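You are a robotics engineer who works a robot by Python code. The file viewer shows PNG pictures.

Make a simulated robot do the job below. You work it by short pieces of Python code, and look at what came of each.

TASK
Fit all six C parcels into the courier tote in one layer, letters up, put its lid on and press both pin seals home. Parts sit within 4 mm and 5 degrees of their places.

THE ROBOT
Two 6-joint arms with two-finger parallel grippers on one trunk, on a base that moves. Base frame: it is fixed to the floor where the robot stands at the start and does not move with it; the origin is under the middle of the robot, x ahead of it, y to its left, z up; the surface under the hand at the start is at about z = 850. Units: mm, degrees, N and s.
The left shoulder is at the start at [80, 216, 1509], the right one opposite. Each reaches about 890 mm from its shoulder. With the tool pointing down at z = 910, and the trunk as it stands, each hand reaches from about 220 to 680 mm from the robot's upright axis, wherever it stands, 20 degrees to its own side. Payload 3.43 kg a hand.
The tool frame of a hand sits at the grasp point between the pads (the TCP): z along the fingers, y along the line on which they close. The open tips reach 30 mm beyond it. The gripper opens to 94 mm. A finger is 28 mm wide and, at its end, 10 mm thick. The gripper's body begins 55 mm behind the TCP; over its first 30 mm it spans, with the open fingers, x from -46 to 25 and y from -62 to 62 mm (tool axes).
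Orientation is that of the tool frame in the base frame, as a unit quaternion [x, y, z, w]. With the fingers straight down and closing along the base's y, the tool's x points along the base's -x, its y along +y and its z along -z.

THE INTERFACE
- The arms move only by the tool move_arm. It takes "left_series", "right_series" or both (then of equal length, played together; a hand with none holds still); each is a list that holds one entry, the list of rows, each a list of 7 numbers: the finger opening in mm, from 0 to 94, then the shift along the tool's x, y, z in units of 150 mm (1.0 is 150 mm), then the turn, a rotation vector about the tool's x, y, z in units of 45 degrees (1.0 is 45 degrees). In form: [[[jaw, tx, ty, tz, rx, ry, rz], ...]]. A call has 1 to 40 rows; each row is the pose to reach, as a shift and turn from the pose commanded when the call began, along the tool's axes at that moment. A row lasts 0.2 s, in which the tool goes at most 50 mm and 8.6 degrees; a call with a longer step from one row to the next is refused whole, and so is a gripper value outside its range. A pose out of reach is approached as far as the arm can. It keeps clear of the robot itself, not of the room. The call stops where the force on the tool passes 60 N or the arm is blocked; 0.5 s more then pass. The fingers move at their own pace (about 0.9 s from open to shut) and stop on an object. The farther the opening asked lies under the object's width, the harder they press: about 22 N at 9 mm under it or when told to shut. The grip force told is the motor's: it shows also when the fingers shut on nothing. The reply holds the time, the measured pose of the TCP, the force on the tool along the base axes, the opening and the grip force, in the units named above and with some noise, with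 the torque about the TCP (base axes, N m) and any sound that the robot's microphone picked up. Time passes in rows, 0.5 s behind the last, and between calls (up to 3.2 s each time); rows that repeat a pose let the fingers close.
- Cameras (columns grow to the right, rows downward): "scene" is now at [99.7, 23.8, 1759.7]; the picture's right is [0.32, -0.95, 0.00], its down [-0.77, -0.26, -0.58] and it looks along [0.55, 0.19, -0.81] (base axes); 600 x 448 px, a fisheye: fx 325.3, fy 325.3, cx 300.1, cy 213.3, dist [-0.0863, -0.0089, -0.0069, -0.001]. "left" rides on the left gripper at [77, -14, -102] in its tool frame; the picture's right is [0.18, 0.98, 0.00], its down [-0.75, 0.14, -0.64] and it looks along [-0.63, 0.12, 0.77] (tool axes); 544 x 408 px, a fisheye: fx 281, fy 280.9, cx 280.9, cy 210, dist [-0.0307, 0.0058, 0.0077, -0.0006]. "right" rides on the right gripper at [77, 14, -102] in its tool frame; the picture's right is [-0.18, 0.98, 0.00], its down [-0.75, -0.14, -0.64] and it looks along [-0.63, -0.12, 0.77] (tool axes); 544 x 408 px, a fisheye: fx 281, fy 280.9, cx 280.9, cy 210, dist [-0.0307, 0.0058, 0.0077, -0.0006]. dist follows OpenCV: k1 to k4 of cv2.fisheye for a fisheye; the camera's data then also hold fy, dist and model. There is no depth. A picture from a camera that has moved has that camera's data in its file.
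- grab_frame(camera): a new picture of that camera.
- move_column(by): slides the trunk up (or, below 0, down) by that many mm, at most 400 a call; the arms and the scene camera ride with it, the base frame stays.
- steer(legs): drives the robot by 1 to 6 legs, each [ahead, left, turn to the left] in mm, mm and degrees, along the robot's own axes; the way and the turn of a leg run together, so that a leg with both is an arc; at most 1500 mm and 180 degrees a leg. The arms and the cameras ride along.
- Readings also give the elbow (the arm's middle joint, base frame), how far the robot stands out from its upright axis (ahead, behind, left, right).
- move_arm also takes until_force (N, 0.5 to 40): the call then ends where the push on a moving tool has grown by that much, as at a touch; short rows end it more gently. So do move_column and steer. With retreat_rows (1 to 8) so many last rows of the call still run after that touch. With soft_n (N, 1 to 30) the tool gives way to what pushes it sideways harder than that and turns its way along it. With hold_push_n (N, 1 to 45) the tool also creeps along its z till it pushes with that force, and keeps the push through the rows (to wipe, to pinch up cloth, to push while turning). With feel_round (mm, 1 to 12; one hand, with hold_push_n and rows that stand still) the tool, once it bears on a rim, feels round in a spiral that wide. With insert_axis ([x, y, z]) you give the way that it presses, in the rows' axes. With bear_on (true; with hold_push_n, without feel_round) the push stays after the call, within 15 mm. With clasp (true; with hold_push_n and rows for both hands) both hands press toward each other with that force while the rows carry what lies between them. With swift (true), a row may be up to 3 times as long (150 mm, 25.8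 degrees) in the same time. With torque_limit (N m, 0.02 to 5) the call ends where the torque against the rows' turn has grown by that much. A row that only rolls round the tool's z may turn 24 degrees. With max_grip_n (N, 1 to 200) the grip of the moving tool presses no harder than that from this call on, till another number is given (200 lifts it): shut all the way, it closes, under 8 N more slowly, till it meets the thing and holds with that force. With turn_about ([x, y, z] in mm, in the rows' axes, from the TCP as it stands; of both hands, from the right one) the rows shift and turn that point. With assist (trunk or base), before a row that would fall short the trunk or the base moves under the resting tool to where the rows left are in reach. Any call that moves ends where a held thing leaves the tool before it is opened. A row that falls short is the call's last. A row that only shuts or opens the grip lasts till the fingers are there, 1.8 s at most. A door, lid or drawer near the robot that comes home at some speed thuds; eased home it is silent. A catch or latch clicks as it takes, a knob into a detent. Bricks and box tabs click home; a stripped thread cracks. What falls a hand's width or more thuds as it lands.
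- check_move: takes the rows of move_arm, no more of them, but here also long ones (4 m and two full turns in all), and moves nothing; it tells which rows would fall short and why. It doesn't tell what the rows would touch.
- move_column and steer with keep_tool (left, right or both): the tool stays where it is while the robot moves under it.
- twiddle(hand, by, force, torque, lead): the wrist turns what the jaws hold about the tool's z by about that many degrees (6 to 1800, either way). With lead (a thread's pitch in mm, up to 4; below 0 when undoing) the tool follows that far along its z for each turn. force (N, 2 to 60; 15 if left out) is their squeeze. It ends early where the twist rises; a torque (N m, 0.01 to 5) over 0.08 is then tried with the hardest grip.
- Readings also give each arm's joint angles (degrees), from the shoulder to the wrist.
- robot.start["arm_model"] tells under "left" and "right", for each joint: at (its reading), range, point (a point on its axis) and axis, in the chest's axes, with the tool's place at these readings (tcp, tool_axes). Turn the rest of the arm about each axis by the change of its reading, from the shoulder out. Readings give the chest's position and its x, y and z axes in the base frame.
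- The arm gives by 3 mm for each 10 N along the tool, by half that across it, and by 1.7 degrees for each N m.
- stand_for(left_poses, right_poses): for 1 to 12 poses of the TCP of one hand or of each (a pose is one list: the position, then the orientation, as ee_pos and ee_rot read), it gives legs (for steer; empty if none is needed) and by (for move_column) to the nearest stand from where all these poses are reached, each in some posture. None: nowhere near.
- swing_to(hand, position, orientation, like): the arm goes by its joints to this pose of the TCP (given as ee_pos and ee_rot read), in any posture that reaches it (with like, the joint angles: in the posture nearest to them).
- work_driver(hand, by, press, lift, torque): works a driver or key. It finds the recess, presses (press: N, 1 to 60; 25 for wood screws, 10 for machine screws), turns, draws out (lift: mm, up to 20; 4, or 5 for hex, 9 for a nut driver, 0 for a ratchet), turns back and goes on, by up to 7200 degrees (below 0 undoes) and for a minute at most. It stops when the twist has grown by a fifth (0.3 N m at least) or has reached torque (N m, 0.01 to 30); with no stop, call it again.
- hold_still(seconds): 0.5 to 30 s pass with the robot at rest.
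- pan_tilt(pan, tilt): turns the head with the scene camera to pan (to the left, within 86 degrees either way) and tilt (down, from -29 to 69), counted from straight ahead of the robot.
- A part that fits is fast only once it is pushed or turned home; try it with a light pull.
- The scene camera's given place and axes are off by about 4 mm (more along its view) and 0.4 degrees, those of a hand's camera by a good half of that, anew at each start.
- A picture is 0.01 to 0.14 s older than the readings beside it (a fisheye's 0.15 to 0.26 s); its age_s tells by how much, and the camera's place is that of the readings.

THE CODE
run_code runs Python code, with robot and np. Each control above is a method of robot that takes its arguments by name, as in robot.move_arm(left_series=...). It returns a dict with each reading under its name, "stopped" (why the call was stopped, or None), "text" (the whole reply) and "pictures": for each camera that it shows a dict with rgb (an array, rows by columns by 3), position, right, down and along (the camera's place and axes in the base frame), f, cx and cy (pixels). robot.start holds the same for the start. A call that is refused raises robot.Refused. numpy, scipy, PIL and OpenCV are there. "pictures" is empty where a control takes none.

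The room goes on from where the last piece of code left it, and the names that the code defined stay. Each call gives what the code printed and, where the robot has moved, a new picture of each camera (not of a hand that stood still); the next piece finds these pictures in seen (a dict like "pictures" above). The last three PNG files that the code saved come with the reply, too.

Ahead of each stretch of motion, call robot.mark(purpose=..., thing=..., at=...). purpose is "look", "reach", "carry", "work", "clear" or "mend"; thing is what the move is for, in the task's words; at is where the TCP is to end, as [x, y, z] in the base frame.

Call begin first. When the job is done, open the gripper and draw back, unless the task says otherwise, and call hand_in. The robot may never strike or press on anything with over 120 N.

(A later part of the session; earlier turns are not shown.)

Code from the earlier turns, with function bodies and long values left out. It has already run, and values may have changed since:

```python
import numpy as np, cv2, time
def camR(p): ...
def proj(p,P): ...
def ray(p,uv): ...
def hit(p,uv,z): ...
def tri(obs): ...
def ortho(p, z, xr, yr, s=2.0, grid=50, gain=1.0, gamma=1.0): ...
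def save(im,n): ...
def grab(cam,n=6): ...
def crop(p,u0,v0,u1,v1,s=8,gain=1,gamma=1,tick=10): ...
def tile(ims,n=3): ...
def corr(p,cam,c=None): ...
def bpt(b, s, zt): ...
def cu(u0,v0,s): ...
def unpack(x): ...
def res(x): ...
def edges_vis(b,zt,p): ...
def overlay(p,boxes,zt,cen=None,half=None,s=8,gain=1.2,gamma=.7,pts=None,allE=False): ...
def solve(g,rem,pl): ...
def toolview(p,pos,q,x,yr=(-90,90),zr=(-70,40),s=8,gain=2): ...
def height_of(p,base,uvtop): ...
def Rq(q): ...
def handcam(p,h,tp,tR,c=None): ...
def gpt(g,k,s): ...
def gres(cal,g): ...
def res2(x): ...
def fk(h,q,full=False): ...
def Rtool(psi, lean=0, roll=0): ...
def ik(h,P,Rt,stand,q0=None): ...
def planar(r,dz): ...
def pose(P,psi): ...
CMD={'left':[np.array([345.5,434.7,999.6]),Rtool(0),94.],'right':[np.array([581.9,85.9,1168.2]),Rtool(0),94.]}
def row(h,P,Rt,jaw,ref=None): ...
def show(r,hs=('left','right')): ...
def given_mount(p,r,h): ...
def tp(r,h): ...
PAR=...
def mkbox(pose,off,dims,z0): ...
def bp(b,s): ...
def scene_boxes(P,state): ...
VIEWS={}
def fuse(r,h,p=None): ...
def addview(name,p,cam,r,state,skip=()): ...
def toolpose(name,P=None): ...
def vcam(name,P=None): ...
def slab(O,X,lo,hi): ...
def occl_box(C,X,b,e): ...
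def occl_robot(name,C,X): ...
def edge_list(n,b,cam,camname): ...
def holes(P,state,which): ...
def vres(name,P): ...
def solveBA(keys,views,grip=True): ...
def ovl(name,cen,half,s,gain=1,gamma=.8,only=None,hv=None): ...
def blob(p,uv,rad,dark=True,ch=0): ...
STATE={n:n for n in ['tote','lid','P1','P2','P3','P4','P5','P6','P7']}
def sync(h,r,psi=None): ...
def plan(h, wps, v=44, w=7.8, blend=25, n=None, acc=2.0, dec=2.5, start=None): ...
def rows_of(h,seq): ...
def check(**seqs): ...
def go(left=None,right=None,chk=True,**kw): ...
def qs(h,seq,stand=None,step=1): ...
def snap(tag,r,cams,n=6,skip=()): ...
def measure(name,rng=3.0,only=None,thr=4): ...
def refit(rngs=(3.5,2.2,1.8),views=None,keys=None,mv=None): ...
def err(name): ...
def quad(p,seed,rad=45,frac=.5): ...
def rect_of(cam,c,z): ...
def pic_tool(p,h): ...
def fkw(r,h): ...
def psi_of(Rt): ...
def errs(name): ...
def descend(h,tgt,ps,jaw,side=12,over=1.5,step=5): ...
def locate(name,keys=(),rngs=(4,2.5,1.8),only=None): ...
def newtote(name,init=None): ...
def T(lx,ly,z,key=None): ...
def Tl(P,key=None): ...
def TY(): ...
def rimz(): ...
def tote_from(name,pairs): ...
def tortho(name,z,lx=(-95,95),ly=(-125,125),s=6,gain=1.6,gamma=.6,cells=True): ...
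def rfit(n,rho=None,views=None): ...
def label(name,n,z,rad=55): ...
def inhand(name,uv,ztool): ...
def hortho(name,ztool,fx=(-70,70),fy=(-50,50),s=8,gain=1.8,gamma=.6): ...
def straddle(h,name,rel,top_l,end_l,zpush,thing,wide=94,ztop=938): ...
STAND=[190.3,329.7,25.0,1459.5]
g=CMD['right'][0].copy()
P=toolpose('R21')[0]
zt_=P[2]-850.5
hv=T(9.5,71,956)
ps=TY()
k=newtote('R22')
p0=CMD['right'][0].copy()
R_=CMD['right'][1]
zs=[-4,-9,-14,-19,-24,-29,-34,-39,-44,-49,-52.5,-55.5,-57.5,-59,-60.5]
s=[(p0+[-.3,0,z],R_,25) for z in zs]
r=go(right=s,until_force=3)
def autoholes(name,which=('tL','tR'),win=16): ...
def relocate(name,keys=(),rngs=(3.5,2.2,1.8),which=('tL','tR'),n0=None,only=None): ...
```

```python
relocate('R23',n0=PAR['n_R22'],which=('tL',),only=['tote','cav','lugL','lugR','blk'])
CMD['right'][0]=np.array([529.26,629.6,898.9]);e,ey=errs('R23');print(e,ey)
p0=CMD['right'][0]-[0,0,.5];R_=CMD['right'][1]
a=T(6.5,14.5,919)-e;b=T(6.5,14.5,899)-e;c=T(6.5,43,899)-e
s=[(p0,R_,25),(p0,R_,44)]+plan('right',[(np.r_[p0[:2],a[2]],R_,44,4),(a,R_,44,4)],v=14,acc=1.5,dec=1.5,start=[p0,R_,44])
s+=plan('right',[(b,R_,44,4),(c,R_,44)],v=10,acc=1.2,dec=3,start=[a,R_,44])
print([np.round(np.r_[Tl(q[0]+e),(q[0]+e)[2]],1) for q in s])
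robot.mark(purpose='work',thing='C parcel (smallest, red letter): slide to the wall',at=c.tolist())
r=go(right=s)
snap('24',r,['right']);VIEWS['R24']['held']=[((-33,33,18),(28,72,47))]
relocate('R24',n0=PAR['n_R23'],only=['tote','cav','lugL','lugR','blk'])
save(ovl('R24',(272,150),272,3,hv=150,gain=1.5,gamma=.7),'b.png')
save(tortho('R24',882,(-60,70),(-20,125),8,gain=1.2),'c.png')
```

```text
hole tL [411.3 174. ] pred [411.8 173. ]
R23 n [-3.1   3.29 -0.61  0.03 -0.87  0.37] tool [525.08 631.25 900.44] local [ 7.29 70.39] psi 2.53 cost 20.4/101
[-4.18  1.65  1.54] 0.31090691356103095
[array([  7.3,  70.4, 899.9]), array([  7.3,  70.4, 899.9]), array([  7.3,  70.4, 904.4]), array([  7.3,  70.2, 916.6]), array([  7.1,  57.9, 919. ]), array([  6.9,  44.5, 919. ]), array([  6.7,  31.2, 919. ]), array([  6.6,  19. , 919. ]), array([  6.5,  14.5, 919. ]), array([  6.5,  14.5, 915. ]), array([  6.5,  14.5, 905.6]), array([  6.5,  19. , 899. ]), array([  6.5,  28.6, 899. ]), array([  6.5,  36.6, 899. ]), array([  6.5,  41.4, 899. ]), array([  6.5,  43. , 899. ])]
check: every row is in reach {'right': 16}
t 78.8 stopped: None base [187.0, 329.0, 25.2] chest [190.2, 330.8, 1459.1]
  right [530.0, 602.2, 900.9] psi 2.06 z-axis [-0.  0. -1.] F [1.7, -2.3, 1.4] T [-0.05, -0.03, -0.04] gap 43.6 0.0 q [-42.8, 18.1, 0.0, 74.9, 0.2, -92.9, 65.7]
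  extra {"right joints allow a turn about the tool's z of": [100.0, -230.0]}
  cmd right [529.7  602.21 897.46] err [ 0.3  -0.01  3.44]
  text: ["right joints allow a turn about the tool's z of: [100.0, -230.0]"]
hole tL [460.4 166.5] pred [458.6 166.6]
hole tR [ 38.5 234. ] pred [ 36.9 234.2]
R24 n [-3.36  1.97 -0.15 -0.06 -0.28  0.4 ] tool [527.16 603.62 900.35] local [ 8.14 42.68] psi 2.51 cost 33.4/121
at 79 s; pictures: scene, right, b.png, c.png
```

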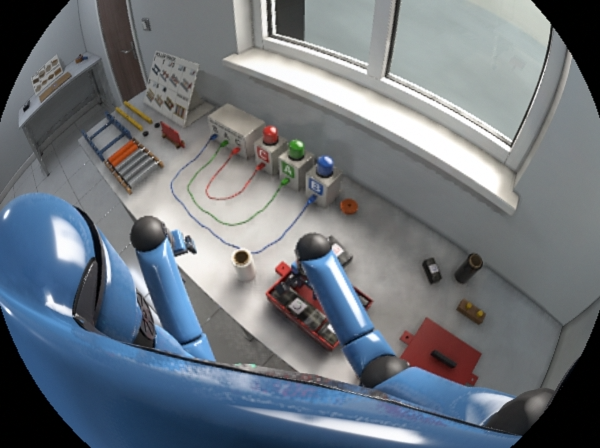

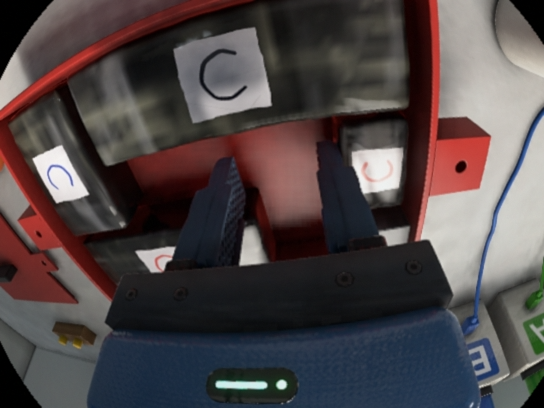

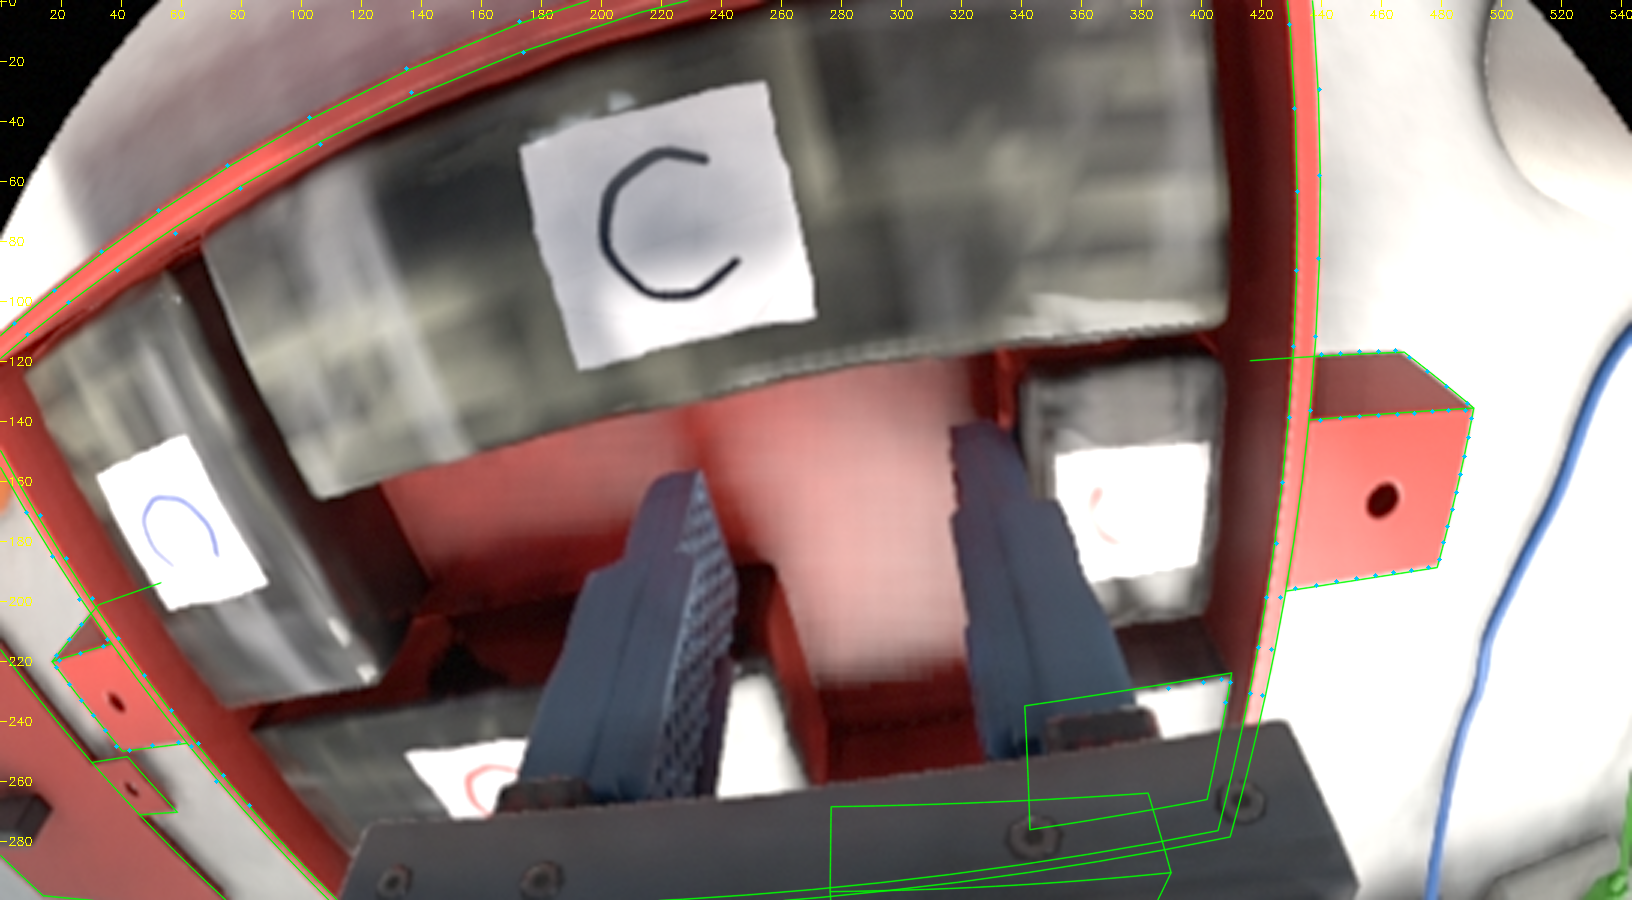

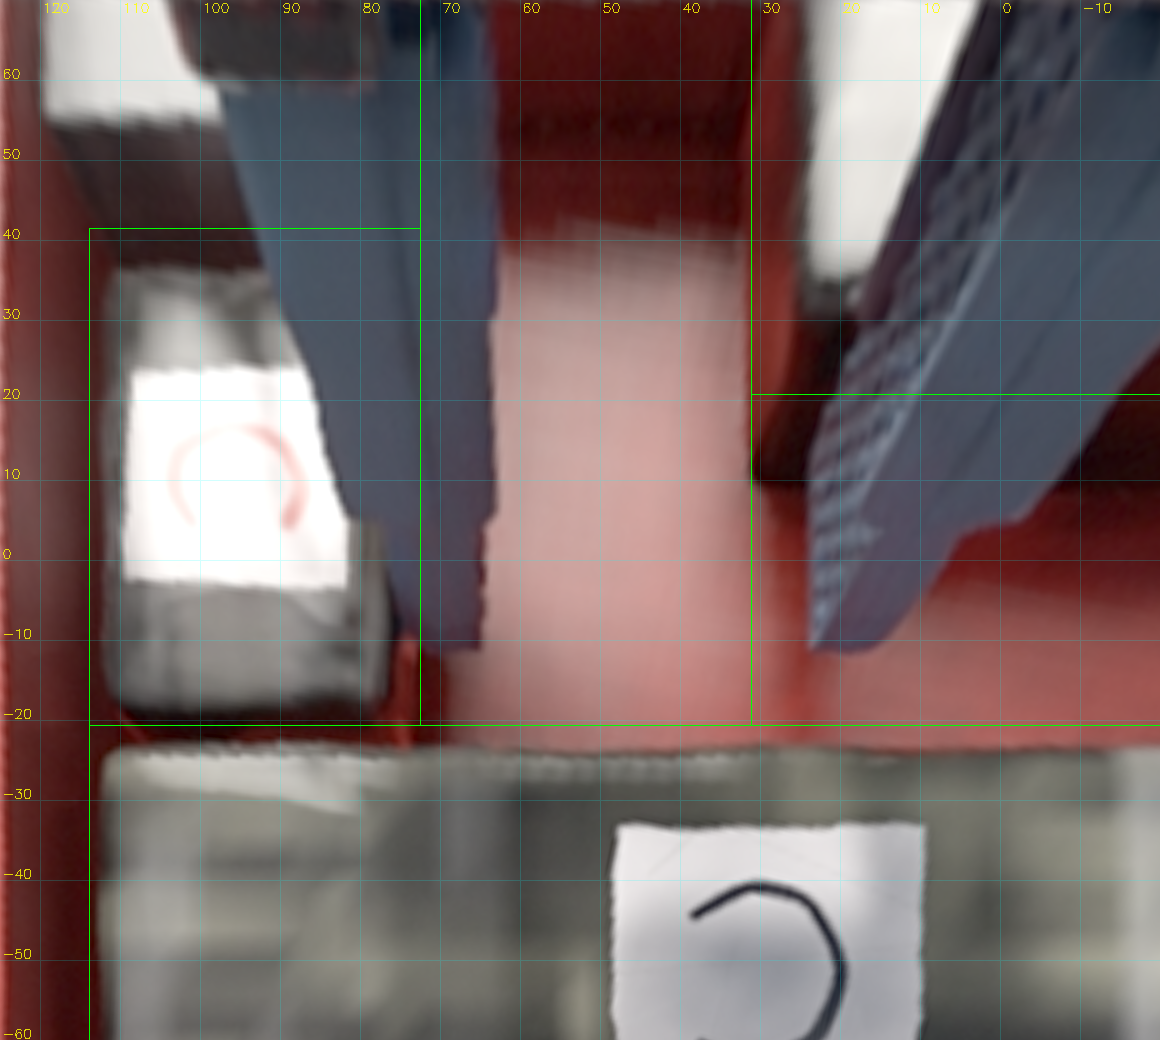

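```python
p0=CMD['right'][0].copy();ps0=psi_of(CMD['right'][1]);ps=21.2;u=np.array([np.cos(np.radians(ps)),np.sin(np.radians(ps)),0]);g=np.array([467.8,29.6,899.5])-23*u
s=plan('right',[(p0+[0,-3,7],ps0,44,3),(p0+[0,-4,56],ps0,44,16),((530,250,965),12,64,150),(g+[0,0,45],ps,64,28),(g,ps,64)],v=44,acc=3,dec=5)
qs('right',s);check(right=s)
for dx in (40,80,120):
    print(dx,robot.check_move(right_series=[[row('right',(600,100,960),Rtool(ps),64),row('right',g+[dx,0,45],Rtool(ps),64),row('right',g+[dx,0,0],Rtool(ps),64)]])['text'])
```

```text
right q min [ -43.  -36.   76.   -0. -109.  -79.    0.] max [ 83.  18. 135.   0. -93.  66.   0.]
check: right hand would fall short: row 13, 14, 15, 16, 17, 18, 19, 20 (row 13: the arm would meet the robot's body; short by 31.0 mm and 1.0 degrees; no clear posture reaches the last pose from here; it does with the base 0.0 mm ahead and 100.0 to the left; with assist the robot looks for a place from which the rows are in reach) {'right': 20}
40 right hand would fall short: row 1, 2, 3 (row 1: the arm would meet the robot's body; short by 40.0 mm and 1.0 degrees; no clear posture reaches the last pose from here; it does with the base 0.0 mm ahead and 100.0 to the left; with assist the robot looks for a place from which the rows are in reach)
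80 right hand would fall short: row 1, 2, 3 (row 1: the arm would meet the robot's body; short by 40.0 mm and 1.0 degrees; no clear posture reaches the last pose from here; it does with the base 71.0 mm ahead and 71.0 to the left; it does with the tool turned by [6.0, 14.0, 0.0] degrees about the base axes; with assist the robot looks for a place from which the rows are in reach)
120 right hand would fall short: row 1, 2, 3 (row 1: the arm would meet the robot's body; short by 40.0 mm and 1.0 degrees; no clear posture reaches the last pose from here; it does with the base 71.0 mm ahead and 71.0 to the left; it does with the tool turned by [-5.0, 14.0, 0.0] degrees about the base axes; with assist the robot looks for a place from which the rows are in reach)
at 79 s; pictures: scene
```

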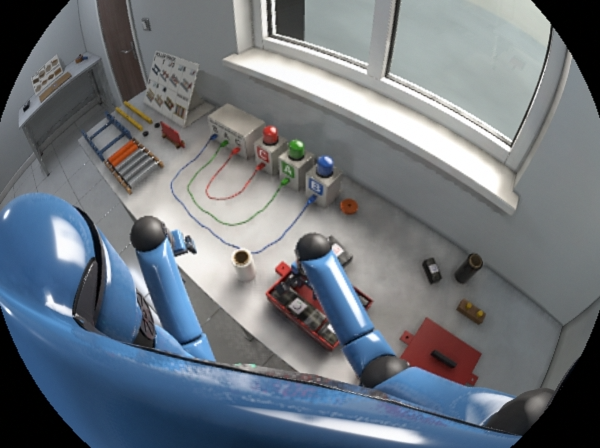

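```python
pl=grab('left',3);lc_=handcam(pl,'left',*tp(r,'left'));print('foot',hit(lc_,[(342,151),(349,200)],20))
def shifted(ah,lf):
    a=np.radians(25);return np.array([ah*np.cos(a)-lf*np.sin(a),ah*np.sin(a)+lf*np.cos(a),0])
tests={'P1':[((570,90,960),15),((446,21,945),21),((446,21,898),21)],'P1t':[((570,200,965),10),((525,612,965),2),((525,612,910),2)],'P4':[((830,364,950),57),((830,364,898),57)],'P4t':[((521,550,965),92),((521,550,915),92)],
'lid':[((620,167,940),94),((620,167,885),94)],'lid2':[((620,167,940),-86),((620,167,885),-86)],'lidt':[((521,560,970),92),((521,560,935),92)],'pins':[((815,150,950),0),((815,150,905),0)],'pR':[((526,427,985),2),((526,427,940),2)],'pL':[((516,694,985),45),((516,694,940),45)]}
for ah,lf in((15,120),(25,135)):
    d=shifted(ah,lf);print(ah,lf,np.array(STAND[:2])+d[:2])
    for k_,ps_ in tests.items():
        t=robot.check_move(right_series=[[row('right',np.array((620,400,960))-d,Rtool(20),64)]+[row('right',np.array(P)-d,Rtool(a),64) for P,a in ps_]])['text'];print(' ',k_,t[:150])
```

```text
foot [[ 281.93 1951.42   20.  ]
 [ 264.1  2472.92   20.  ]]
15 120 [153.18 444.8 ]
  P1 every row is in reach
  P1t every row is in reach
  P4 every row is in reach
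  P4t every row is in reach
  lid every row is in reach
  lid2 every row is in reach
  lidt every row is in reach
  pins every row is in reach
  pR every row is in reach
  pL every row is in reach
25 135 [155.9  462.62]
  P1 every row is in reach
  P1t every row is in reach
  P4 every row is in reach
  P4t every row is in reach
  lid every row is in reach
  lid2 every row is in reach
  lidt every row is in reach
  pins every row is in reach
  pR every row is in reach
  pL every row is in reach
at 79 s; pictures: scene
```

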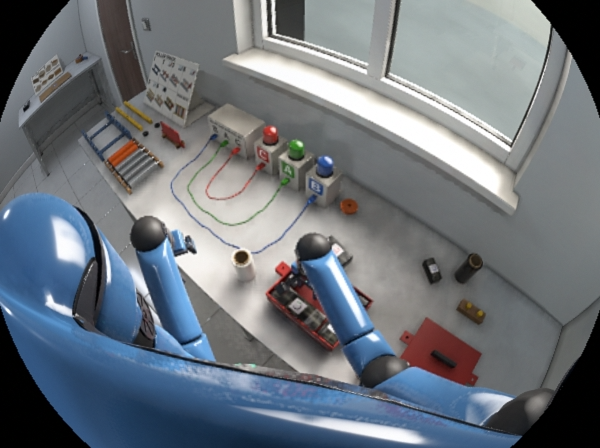

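```python
p0=CMD['right'][0].copy();ps0=psi_of(CMD['right'][1])
s=plan('right',[(p0+[0,-3,7],ps0,44,3),(p0+[0,-4,58],ps0,44,18),((600,230,970),10,64)],v=44,acc=3,dec=3)
s=[(a,b,44 if i<5 else j) for i,(a,b,j) in enumerate(s)]
robot.mark(purpose='reach',thing='C parcel (narrow, black letter)',at=[600,230,970])
r=go(right=s)
r=robot.steer(legs=[[18,128,0]],keep_tool='right');show(r)
STAND=[*r['chest position'][:2],r['robot x, y, heading'][2]-.2,r['chest position'][2]]
snap('25',r,['right','scene'],n=8)
CMD['right']=[VIEWS['R25']['tp'][0].copy(),Rtool(psi_of(VIEWS['R25']['tp'][1])),64]
relocate('R25',which=('lL','lR'),rngs=(5,3,2),only=['lid','tabL','tabR','P4'])
save(ovl('R25',(272,150),272,3,hv=150,gain=1.3,gamma=.7),'a.png')
save(ovl('S25','tote',70,9,gain=1,gamma=.8),'b.png')
```

```text
check: every row is in reach {'right': 13}
t 81.8 stopped: None base [187.0, 329.0, 25.2] chest [189.9, 331.4, 1459.0]
  right [598.0, 226.8, 970.2] psi 9.98 z-axis [-0.    0.01 -1.  ] F [0.7, 0.4, -0.1] T [0.0, -0.01, 0.02] gap 64.2 0.1 q [12.0, -15.2, 0.0, 125.5, 0.5, -110.4, 3.3]
  extra {"right joints allow a turn about the tool's z of": [160.0, -170.0]}
  cmd right [600. 230. 970.] err [-2.  -3.2  0.2]
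  text: ["right joints allow a turn about the tool's z of: [160.0, -170.0]"]
t 85.2 stopped: None base [150.0, 455.9, 25.0] chest [151.6, 453.8, 1459.6]
  left [268.0, 989.5, 1037.1] psi 66.37 z-axis [ 0.14  0.32 -0.94] F [0.1, 0.3, 0.7] T [0.0, 0.01, 0.01] gap 93.8 0.1 q [41.3, -10.0, 0.0, 131.4, -0.2, -101.2, 0.1]
  right [597.8, 226.8, 970.9] psi 9.87 z-axis [-0.    0.01 -1.  ] F [1.0, 0.3, -0.3] T [-0.01, -0.03, -0.03] gap 64.2 0.0 q [38.3, -8.8, 0.0, 119.9, 0.3, -111.3, -23.1]
hole lL [363.3 130.7] pred [364.1 130.3]
hole lR [ 91.9 163.3] pred [ 93.8 162.5]
R25 n [-0.19  1.44 -0.69  0.07 -0.03  0.12] tool [597.62 228.56 970.08] local [  61.74 -335.15] psi 10.00 cost 14.9/81
at 85 s; pictures: scene, right, left, a.png, b.png
```

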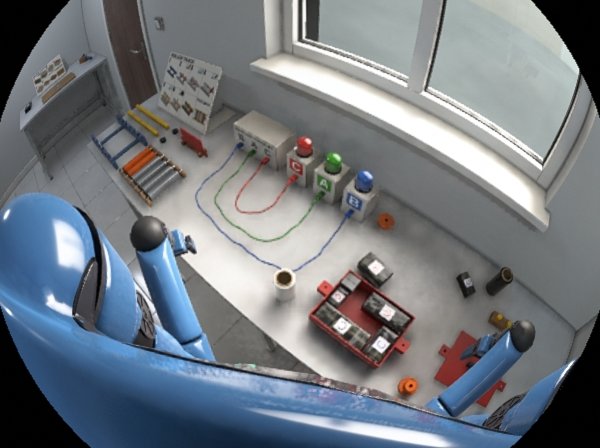

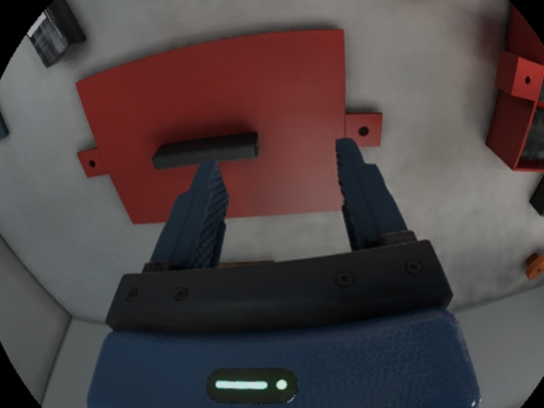

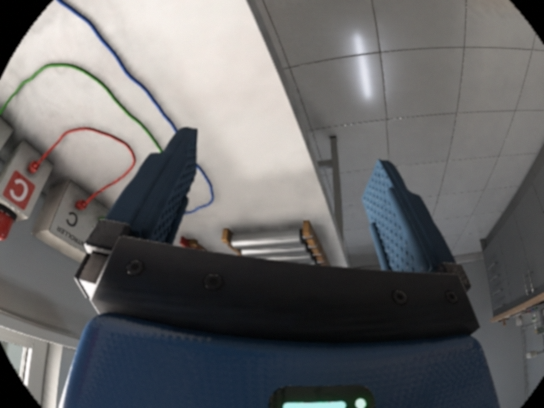

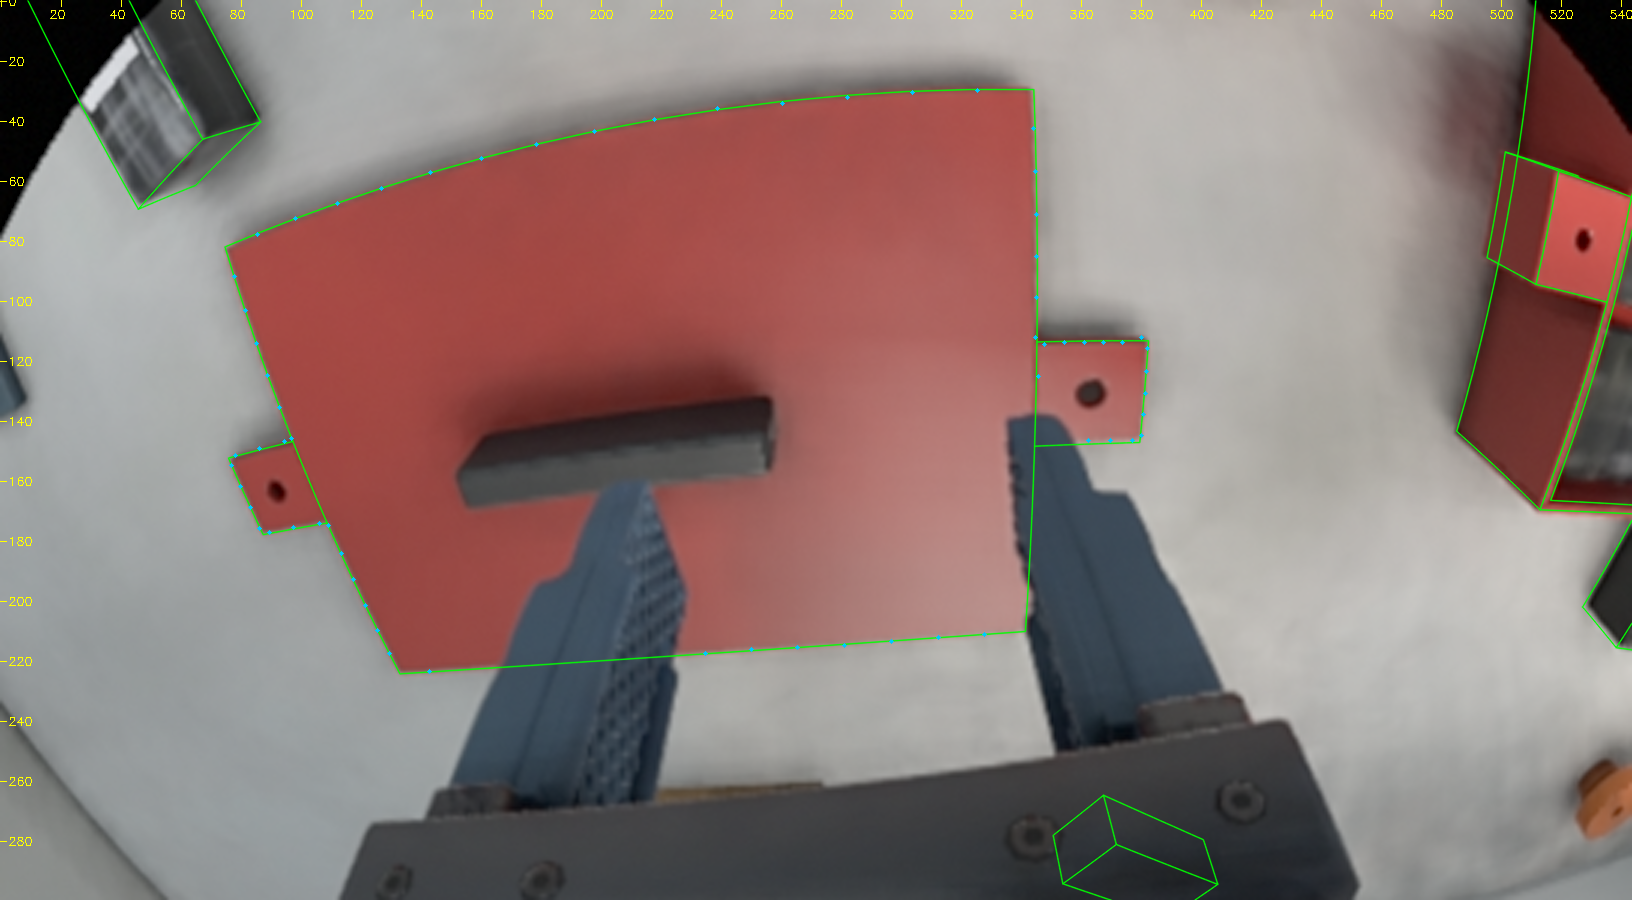

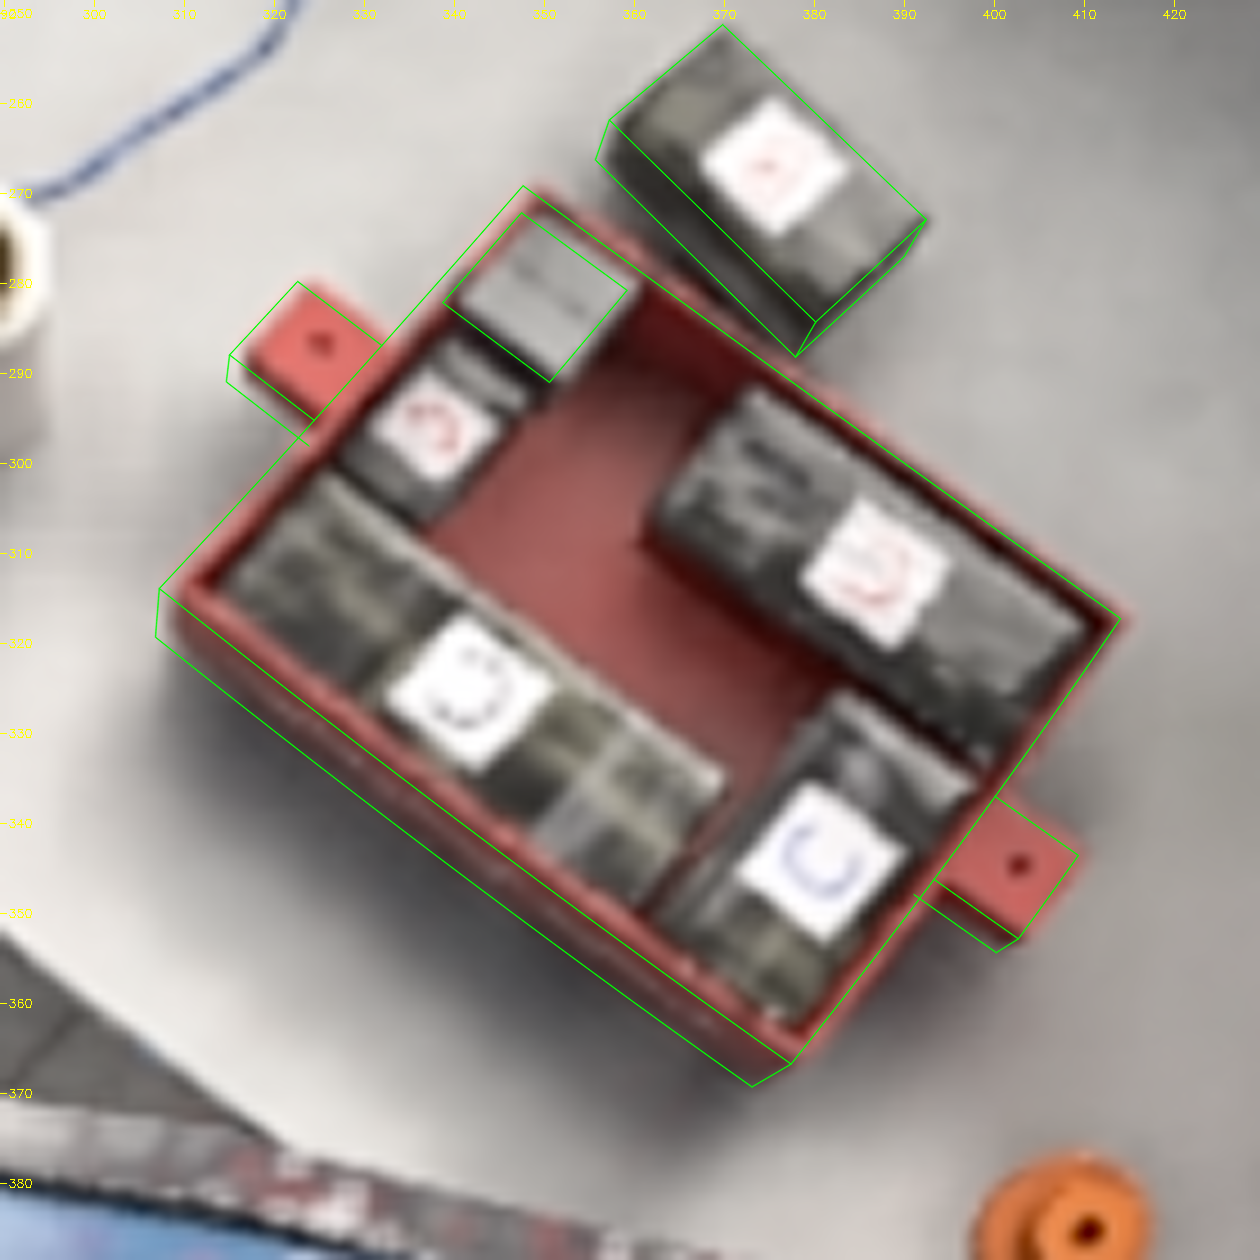

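```python
measure('R25',3,only=['P1']);measure('S25',1.5,only=['P1']);solveBA(['P1','P1D'],['R0','S0','L0','S2','R25'],False);print(PAR['P1'],PAR['P1D'])
ps=PAR['P1'][2];u=np.array([np.cos(np.radians(ps)),np.sin(np.radians(ps)),0]);g=np.r_[PAR['P1'][:2],898.5]-23.5*u
s=plan('right',[((560,90,962),16,64,90),(g+[0,0,42],ps,64,28),(g,ps,64)],v=40,acc=2.5,dec=5)
qs('right',s)
robot.mark(purpose='reach',thing='C parcel (narrow, black letter)',at=g.tolist())
r=go(right=s)
snap('26',r,['right']);P=toolpose('R26')[0];zt_=P[2]-850.5;print(P,zt_)
save(tile([hortho('R26',zt_-29,(-50,70),(-40,40),10),hortho('R26',zt_,(-50,70),(-40,40),10)],2),'a.png')
for H in (27,29,31): print(H,label('R26','P1',850.5+H,50))
```

```text
[467.19  29.67  21.78] [96.47 33.52 28.15]
right q min [  39.   -9.  107.   -0. -111.  -86.    0.] max [ 89.  -7. 120.  -0. -98. -24.   0.]
check: every row is in reach {'right': 12}
t 87.9 stopped: None base [150.0, 455.8, 25.0] chest [151.6, 454.3, 1459.6]
  right [445.7, 21.0, 896.0] psi 21.68 z-axis [-0.    0.01 -1.  ] F [0.4, -0.5, 0.2] T [0.01, 0.01, -0.01] gap 64.2 0.0 q [89.3, -8.4, 0.0, 106.2, -0.1, -98.2, -86.1]
  extra {"right joints allow a turn about the tool's z of": [250.0, -80.0]}
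  cmd right [445.36  20.96 898.5 ] err [ 0.34  0.04 -2.5 ]
  text: ["right joints allow a turn about the tool's z of: [250.0, -80.0]"]
[445.71  20.72 896.64] 46.14284040259031
27 (array([469.53,  30.92]), np.float64(29.18156295076105), ((64.60003662109375, 28.441429138183594), 25.024078369140625))
29 (array([467.82,  30.52]), np.float64(28.709343571705425), ((63.54129409790039, 27.975311279296875), 25.024085998535156))
31 (array([466.12,  30.14]), np.float64(28.280945352551395), ((62.50491714477539, 27.543968200683594), 24.99614906311035))
at 88 s; pictures: scene, right, a.png
```

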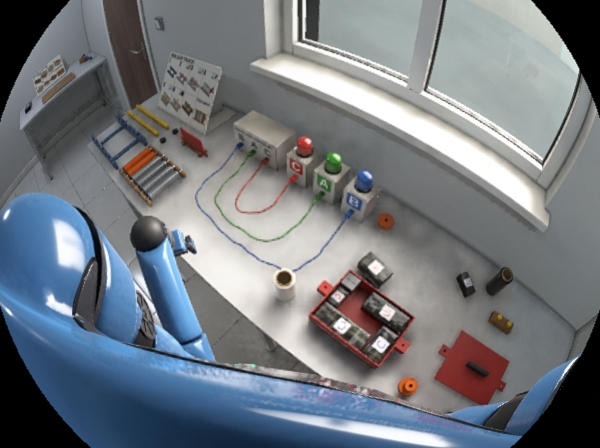

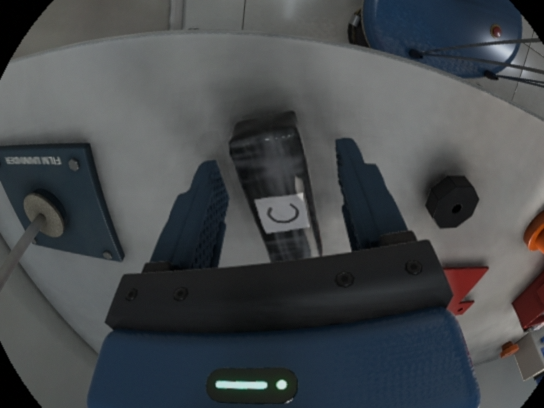

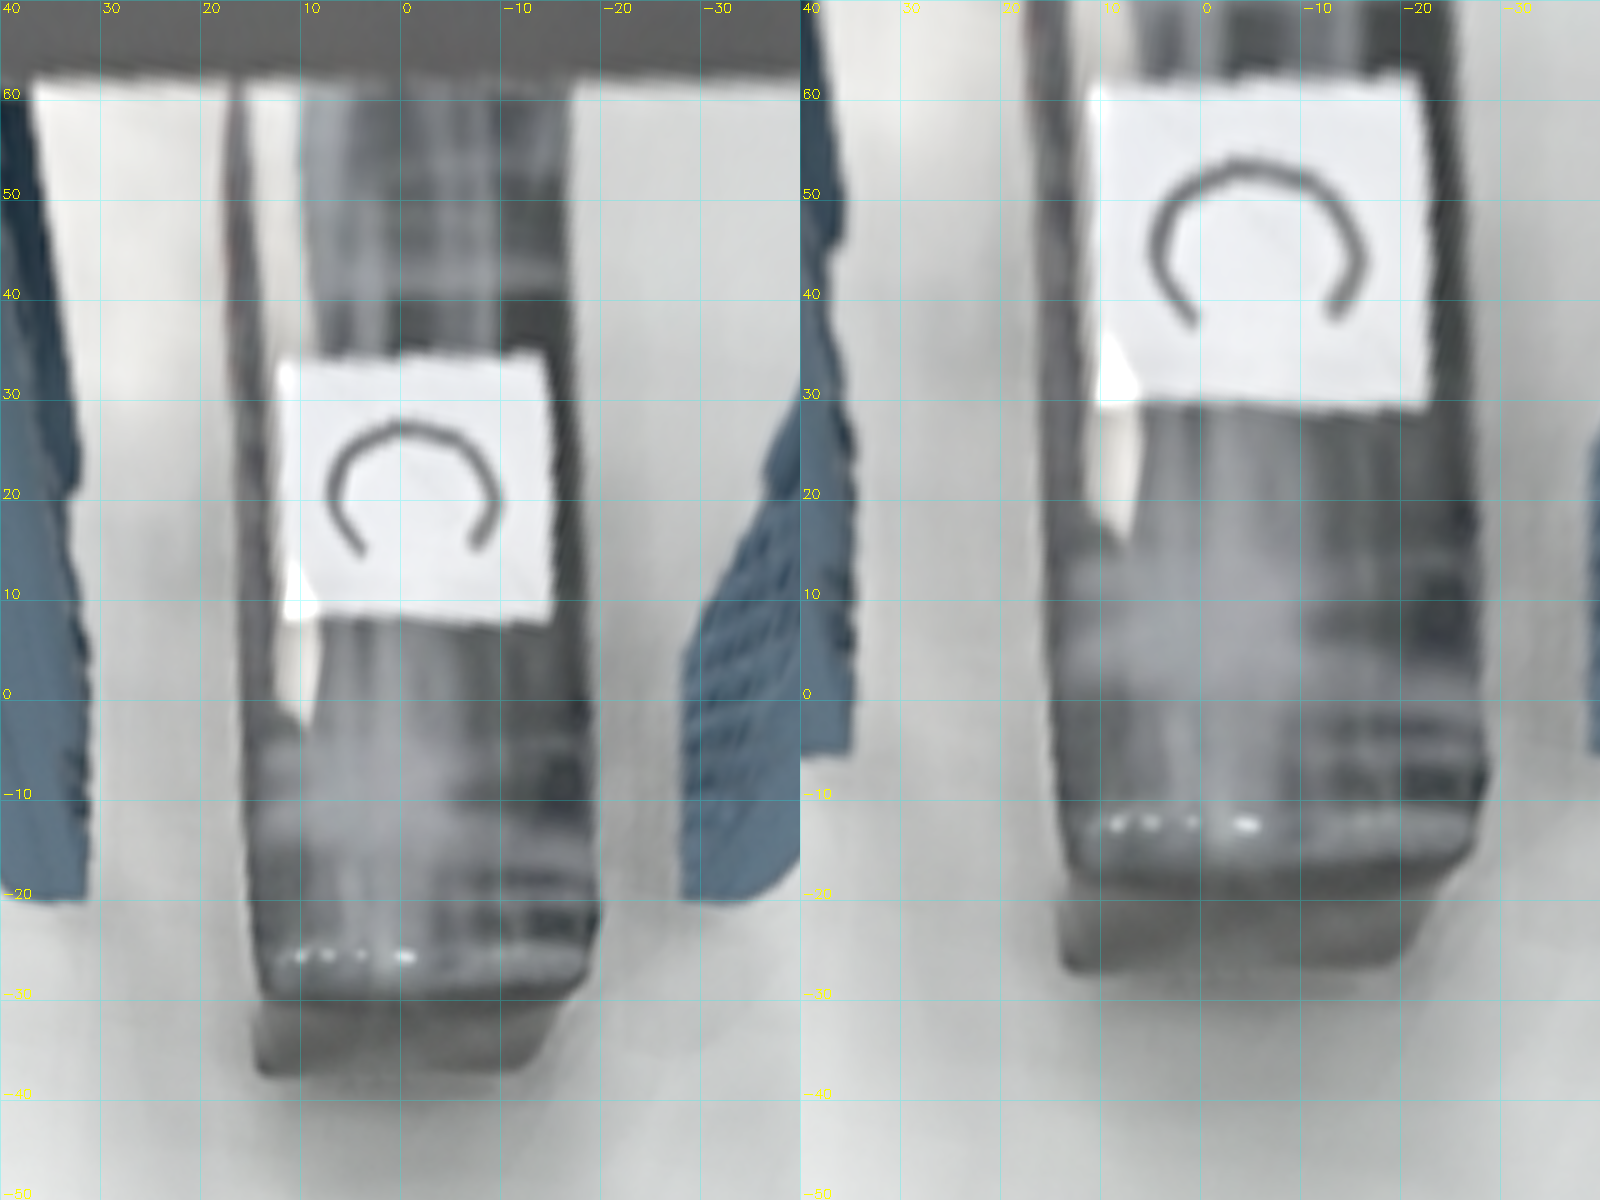

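```python
R_=CMD['right'][1];g=CMD['right'][0]-3.2*u+[0,0,3]
r=go(right=[(g,R_,64),(g,R_,64),(g,R_,25)],chk=False)
STATE.pop('P1');snap('27',r,['right']);P=toolpose('R27')[0];zt_=P[2]-850.5;print(P,zt_)
save(tile([hortho('R27',zt_-29,(-50,70),(-40,40),10),hortho('R27',zt_,(-50,70),(-40,40),10)],2),'a.png')
assert 33<r['right_finger_gap']<43
hv=T(6,50.3,958)+[2.5,-2,0];ps=TY()-.3
s=plan('right',[(g+[8,2,58],21,25,30),((590,110,968),15,25,110),((575,400,972),6,25,120),(hv+[0,0,16],ps,25,14),(hv,ps,25)],v=44,dec=4.5)
qs('right',s)
robot.mark(purpose='carry',thing='C parcel (narrow, black letter)',at=hv.tolist())
r=go(right=s)
snap('28',r,['right']);VIEWS['R28']['held']=[((-75,-20,19),(28,20,50))]
relocate('R28',n0=[-3,2,0,0,0,.3],only=['tote','cav','lugL','lugR','blk'])
save(ovl('R28',(272,150),272,3,hv=150,gain=1.3,gamma=.7),'b.png')
```

```text
t 89.4 stopped: None base [150.0, 455.8, 25.0] chest [151.5, 454.3, 1459.6]
  right [441.9, 21.6, 901.9] psi 21.68 z-axis [-0.  0. -1.] F [-0.4, -0.1, -0.3] T [0.0, -0.02, 0.02] gap 38.4 21.7 q [90.0, -8.7, 0.0, 107.2, 0.0, -98.8, -86.8]
  extra {'left_mean force': [0.02, 0.27, 0.08], 'right_mean force': [0.12, 0.05, 0.16], "right joints allow a turn about the tool's z of": [250.0, -80.0]}
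  cmd right [442.39  19.77 901.5 ] err [-0.49  1.83  0.4 ]
  text: ['left_mean force: [0.02, 0.27, 0.08]', 'right_mean force: [0.12, 0.05, 0.16]', "right joints allow a turn about the tool's z of: [250.0, -80.0]"]
[442.76  21.38 901.38] 50.87947384796462
right q min [ -31.  -13.  103.   -0. -112.  -86.    0.] max [  89.    5.  123.    0. -100.   54.    0.]
check: every row is in reach {'right': 20}
t 93.7 stopped: None base [150.0, 455.8, 25.0] chest [151.5, 454.3, 1459.6]
  right [527.1, 609.9, 960.4] psi 2.41 z-axis [-0.  0. -1.] F [-0.1, 0.1, -1.0] T [-0.01, 0.0, 0.0] gap 38.4 22.3 q [-31.2, 4.9, 0.0, 103.1, 0.3, -108.0, 53.8]
  extra {"right joints allow a turn about the tool's z of": [110.0, -220.0]}
  cmd right [527.19 609.13 958.  ] err [-0.09  0.77  2.4 ]
  text: ["right joints allow a turn about the tool's z of: [110.0, -220.0]"]
hole tL [400.6 122.6] pred [401.6 122.4]
hole tR [ 72. 188.] pred [ 70.  188.5]
R28 n [-3.9   2.12  2.28 -0.12 -0.12  0.35] tool [524.07 612.93 962.71] local [ 5.46 52.13] psi 2.74 cost 35.0/145
at 94 s; pictures: scene, right, a.png, b.png
```

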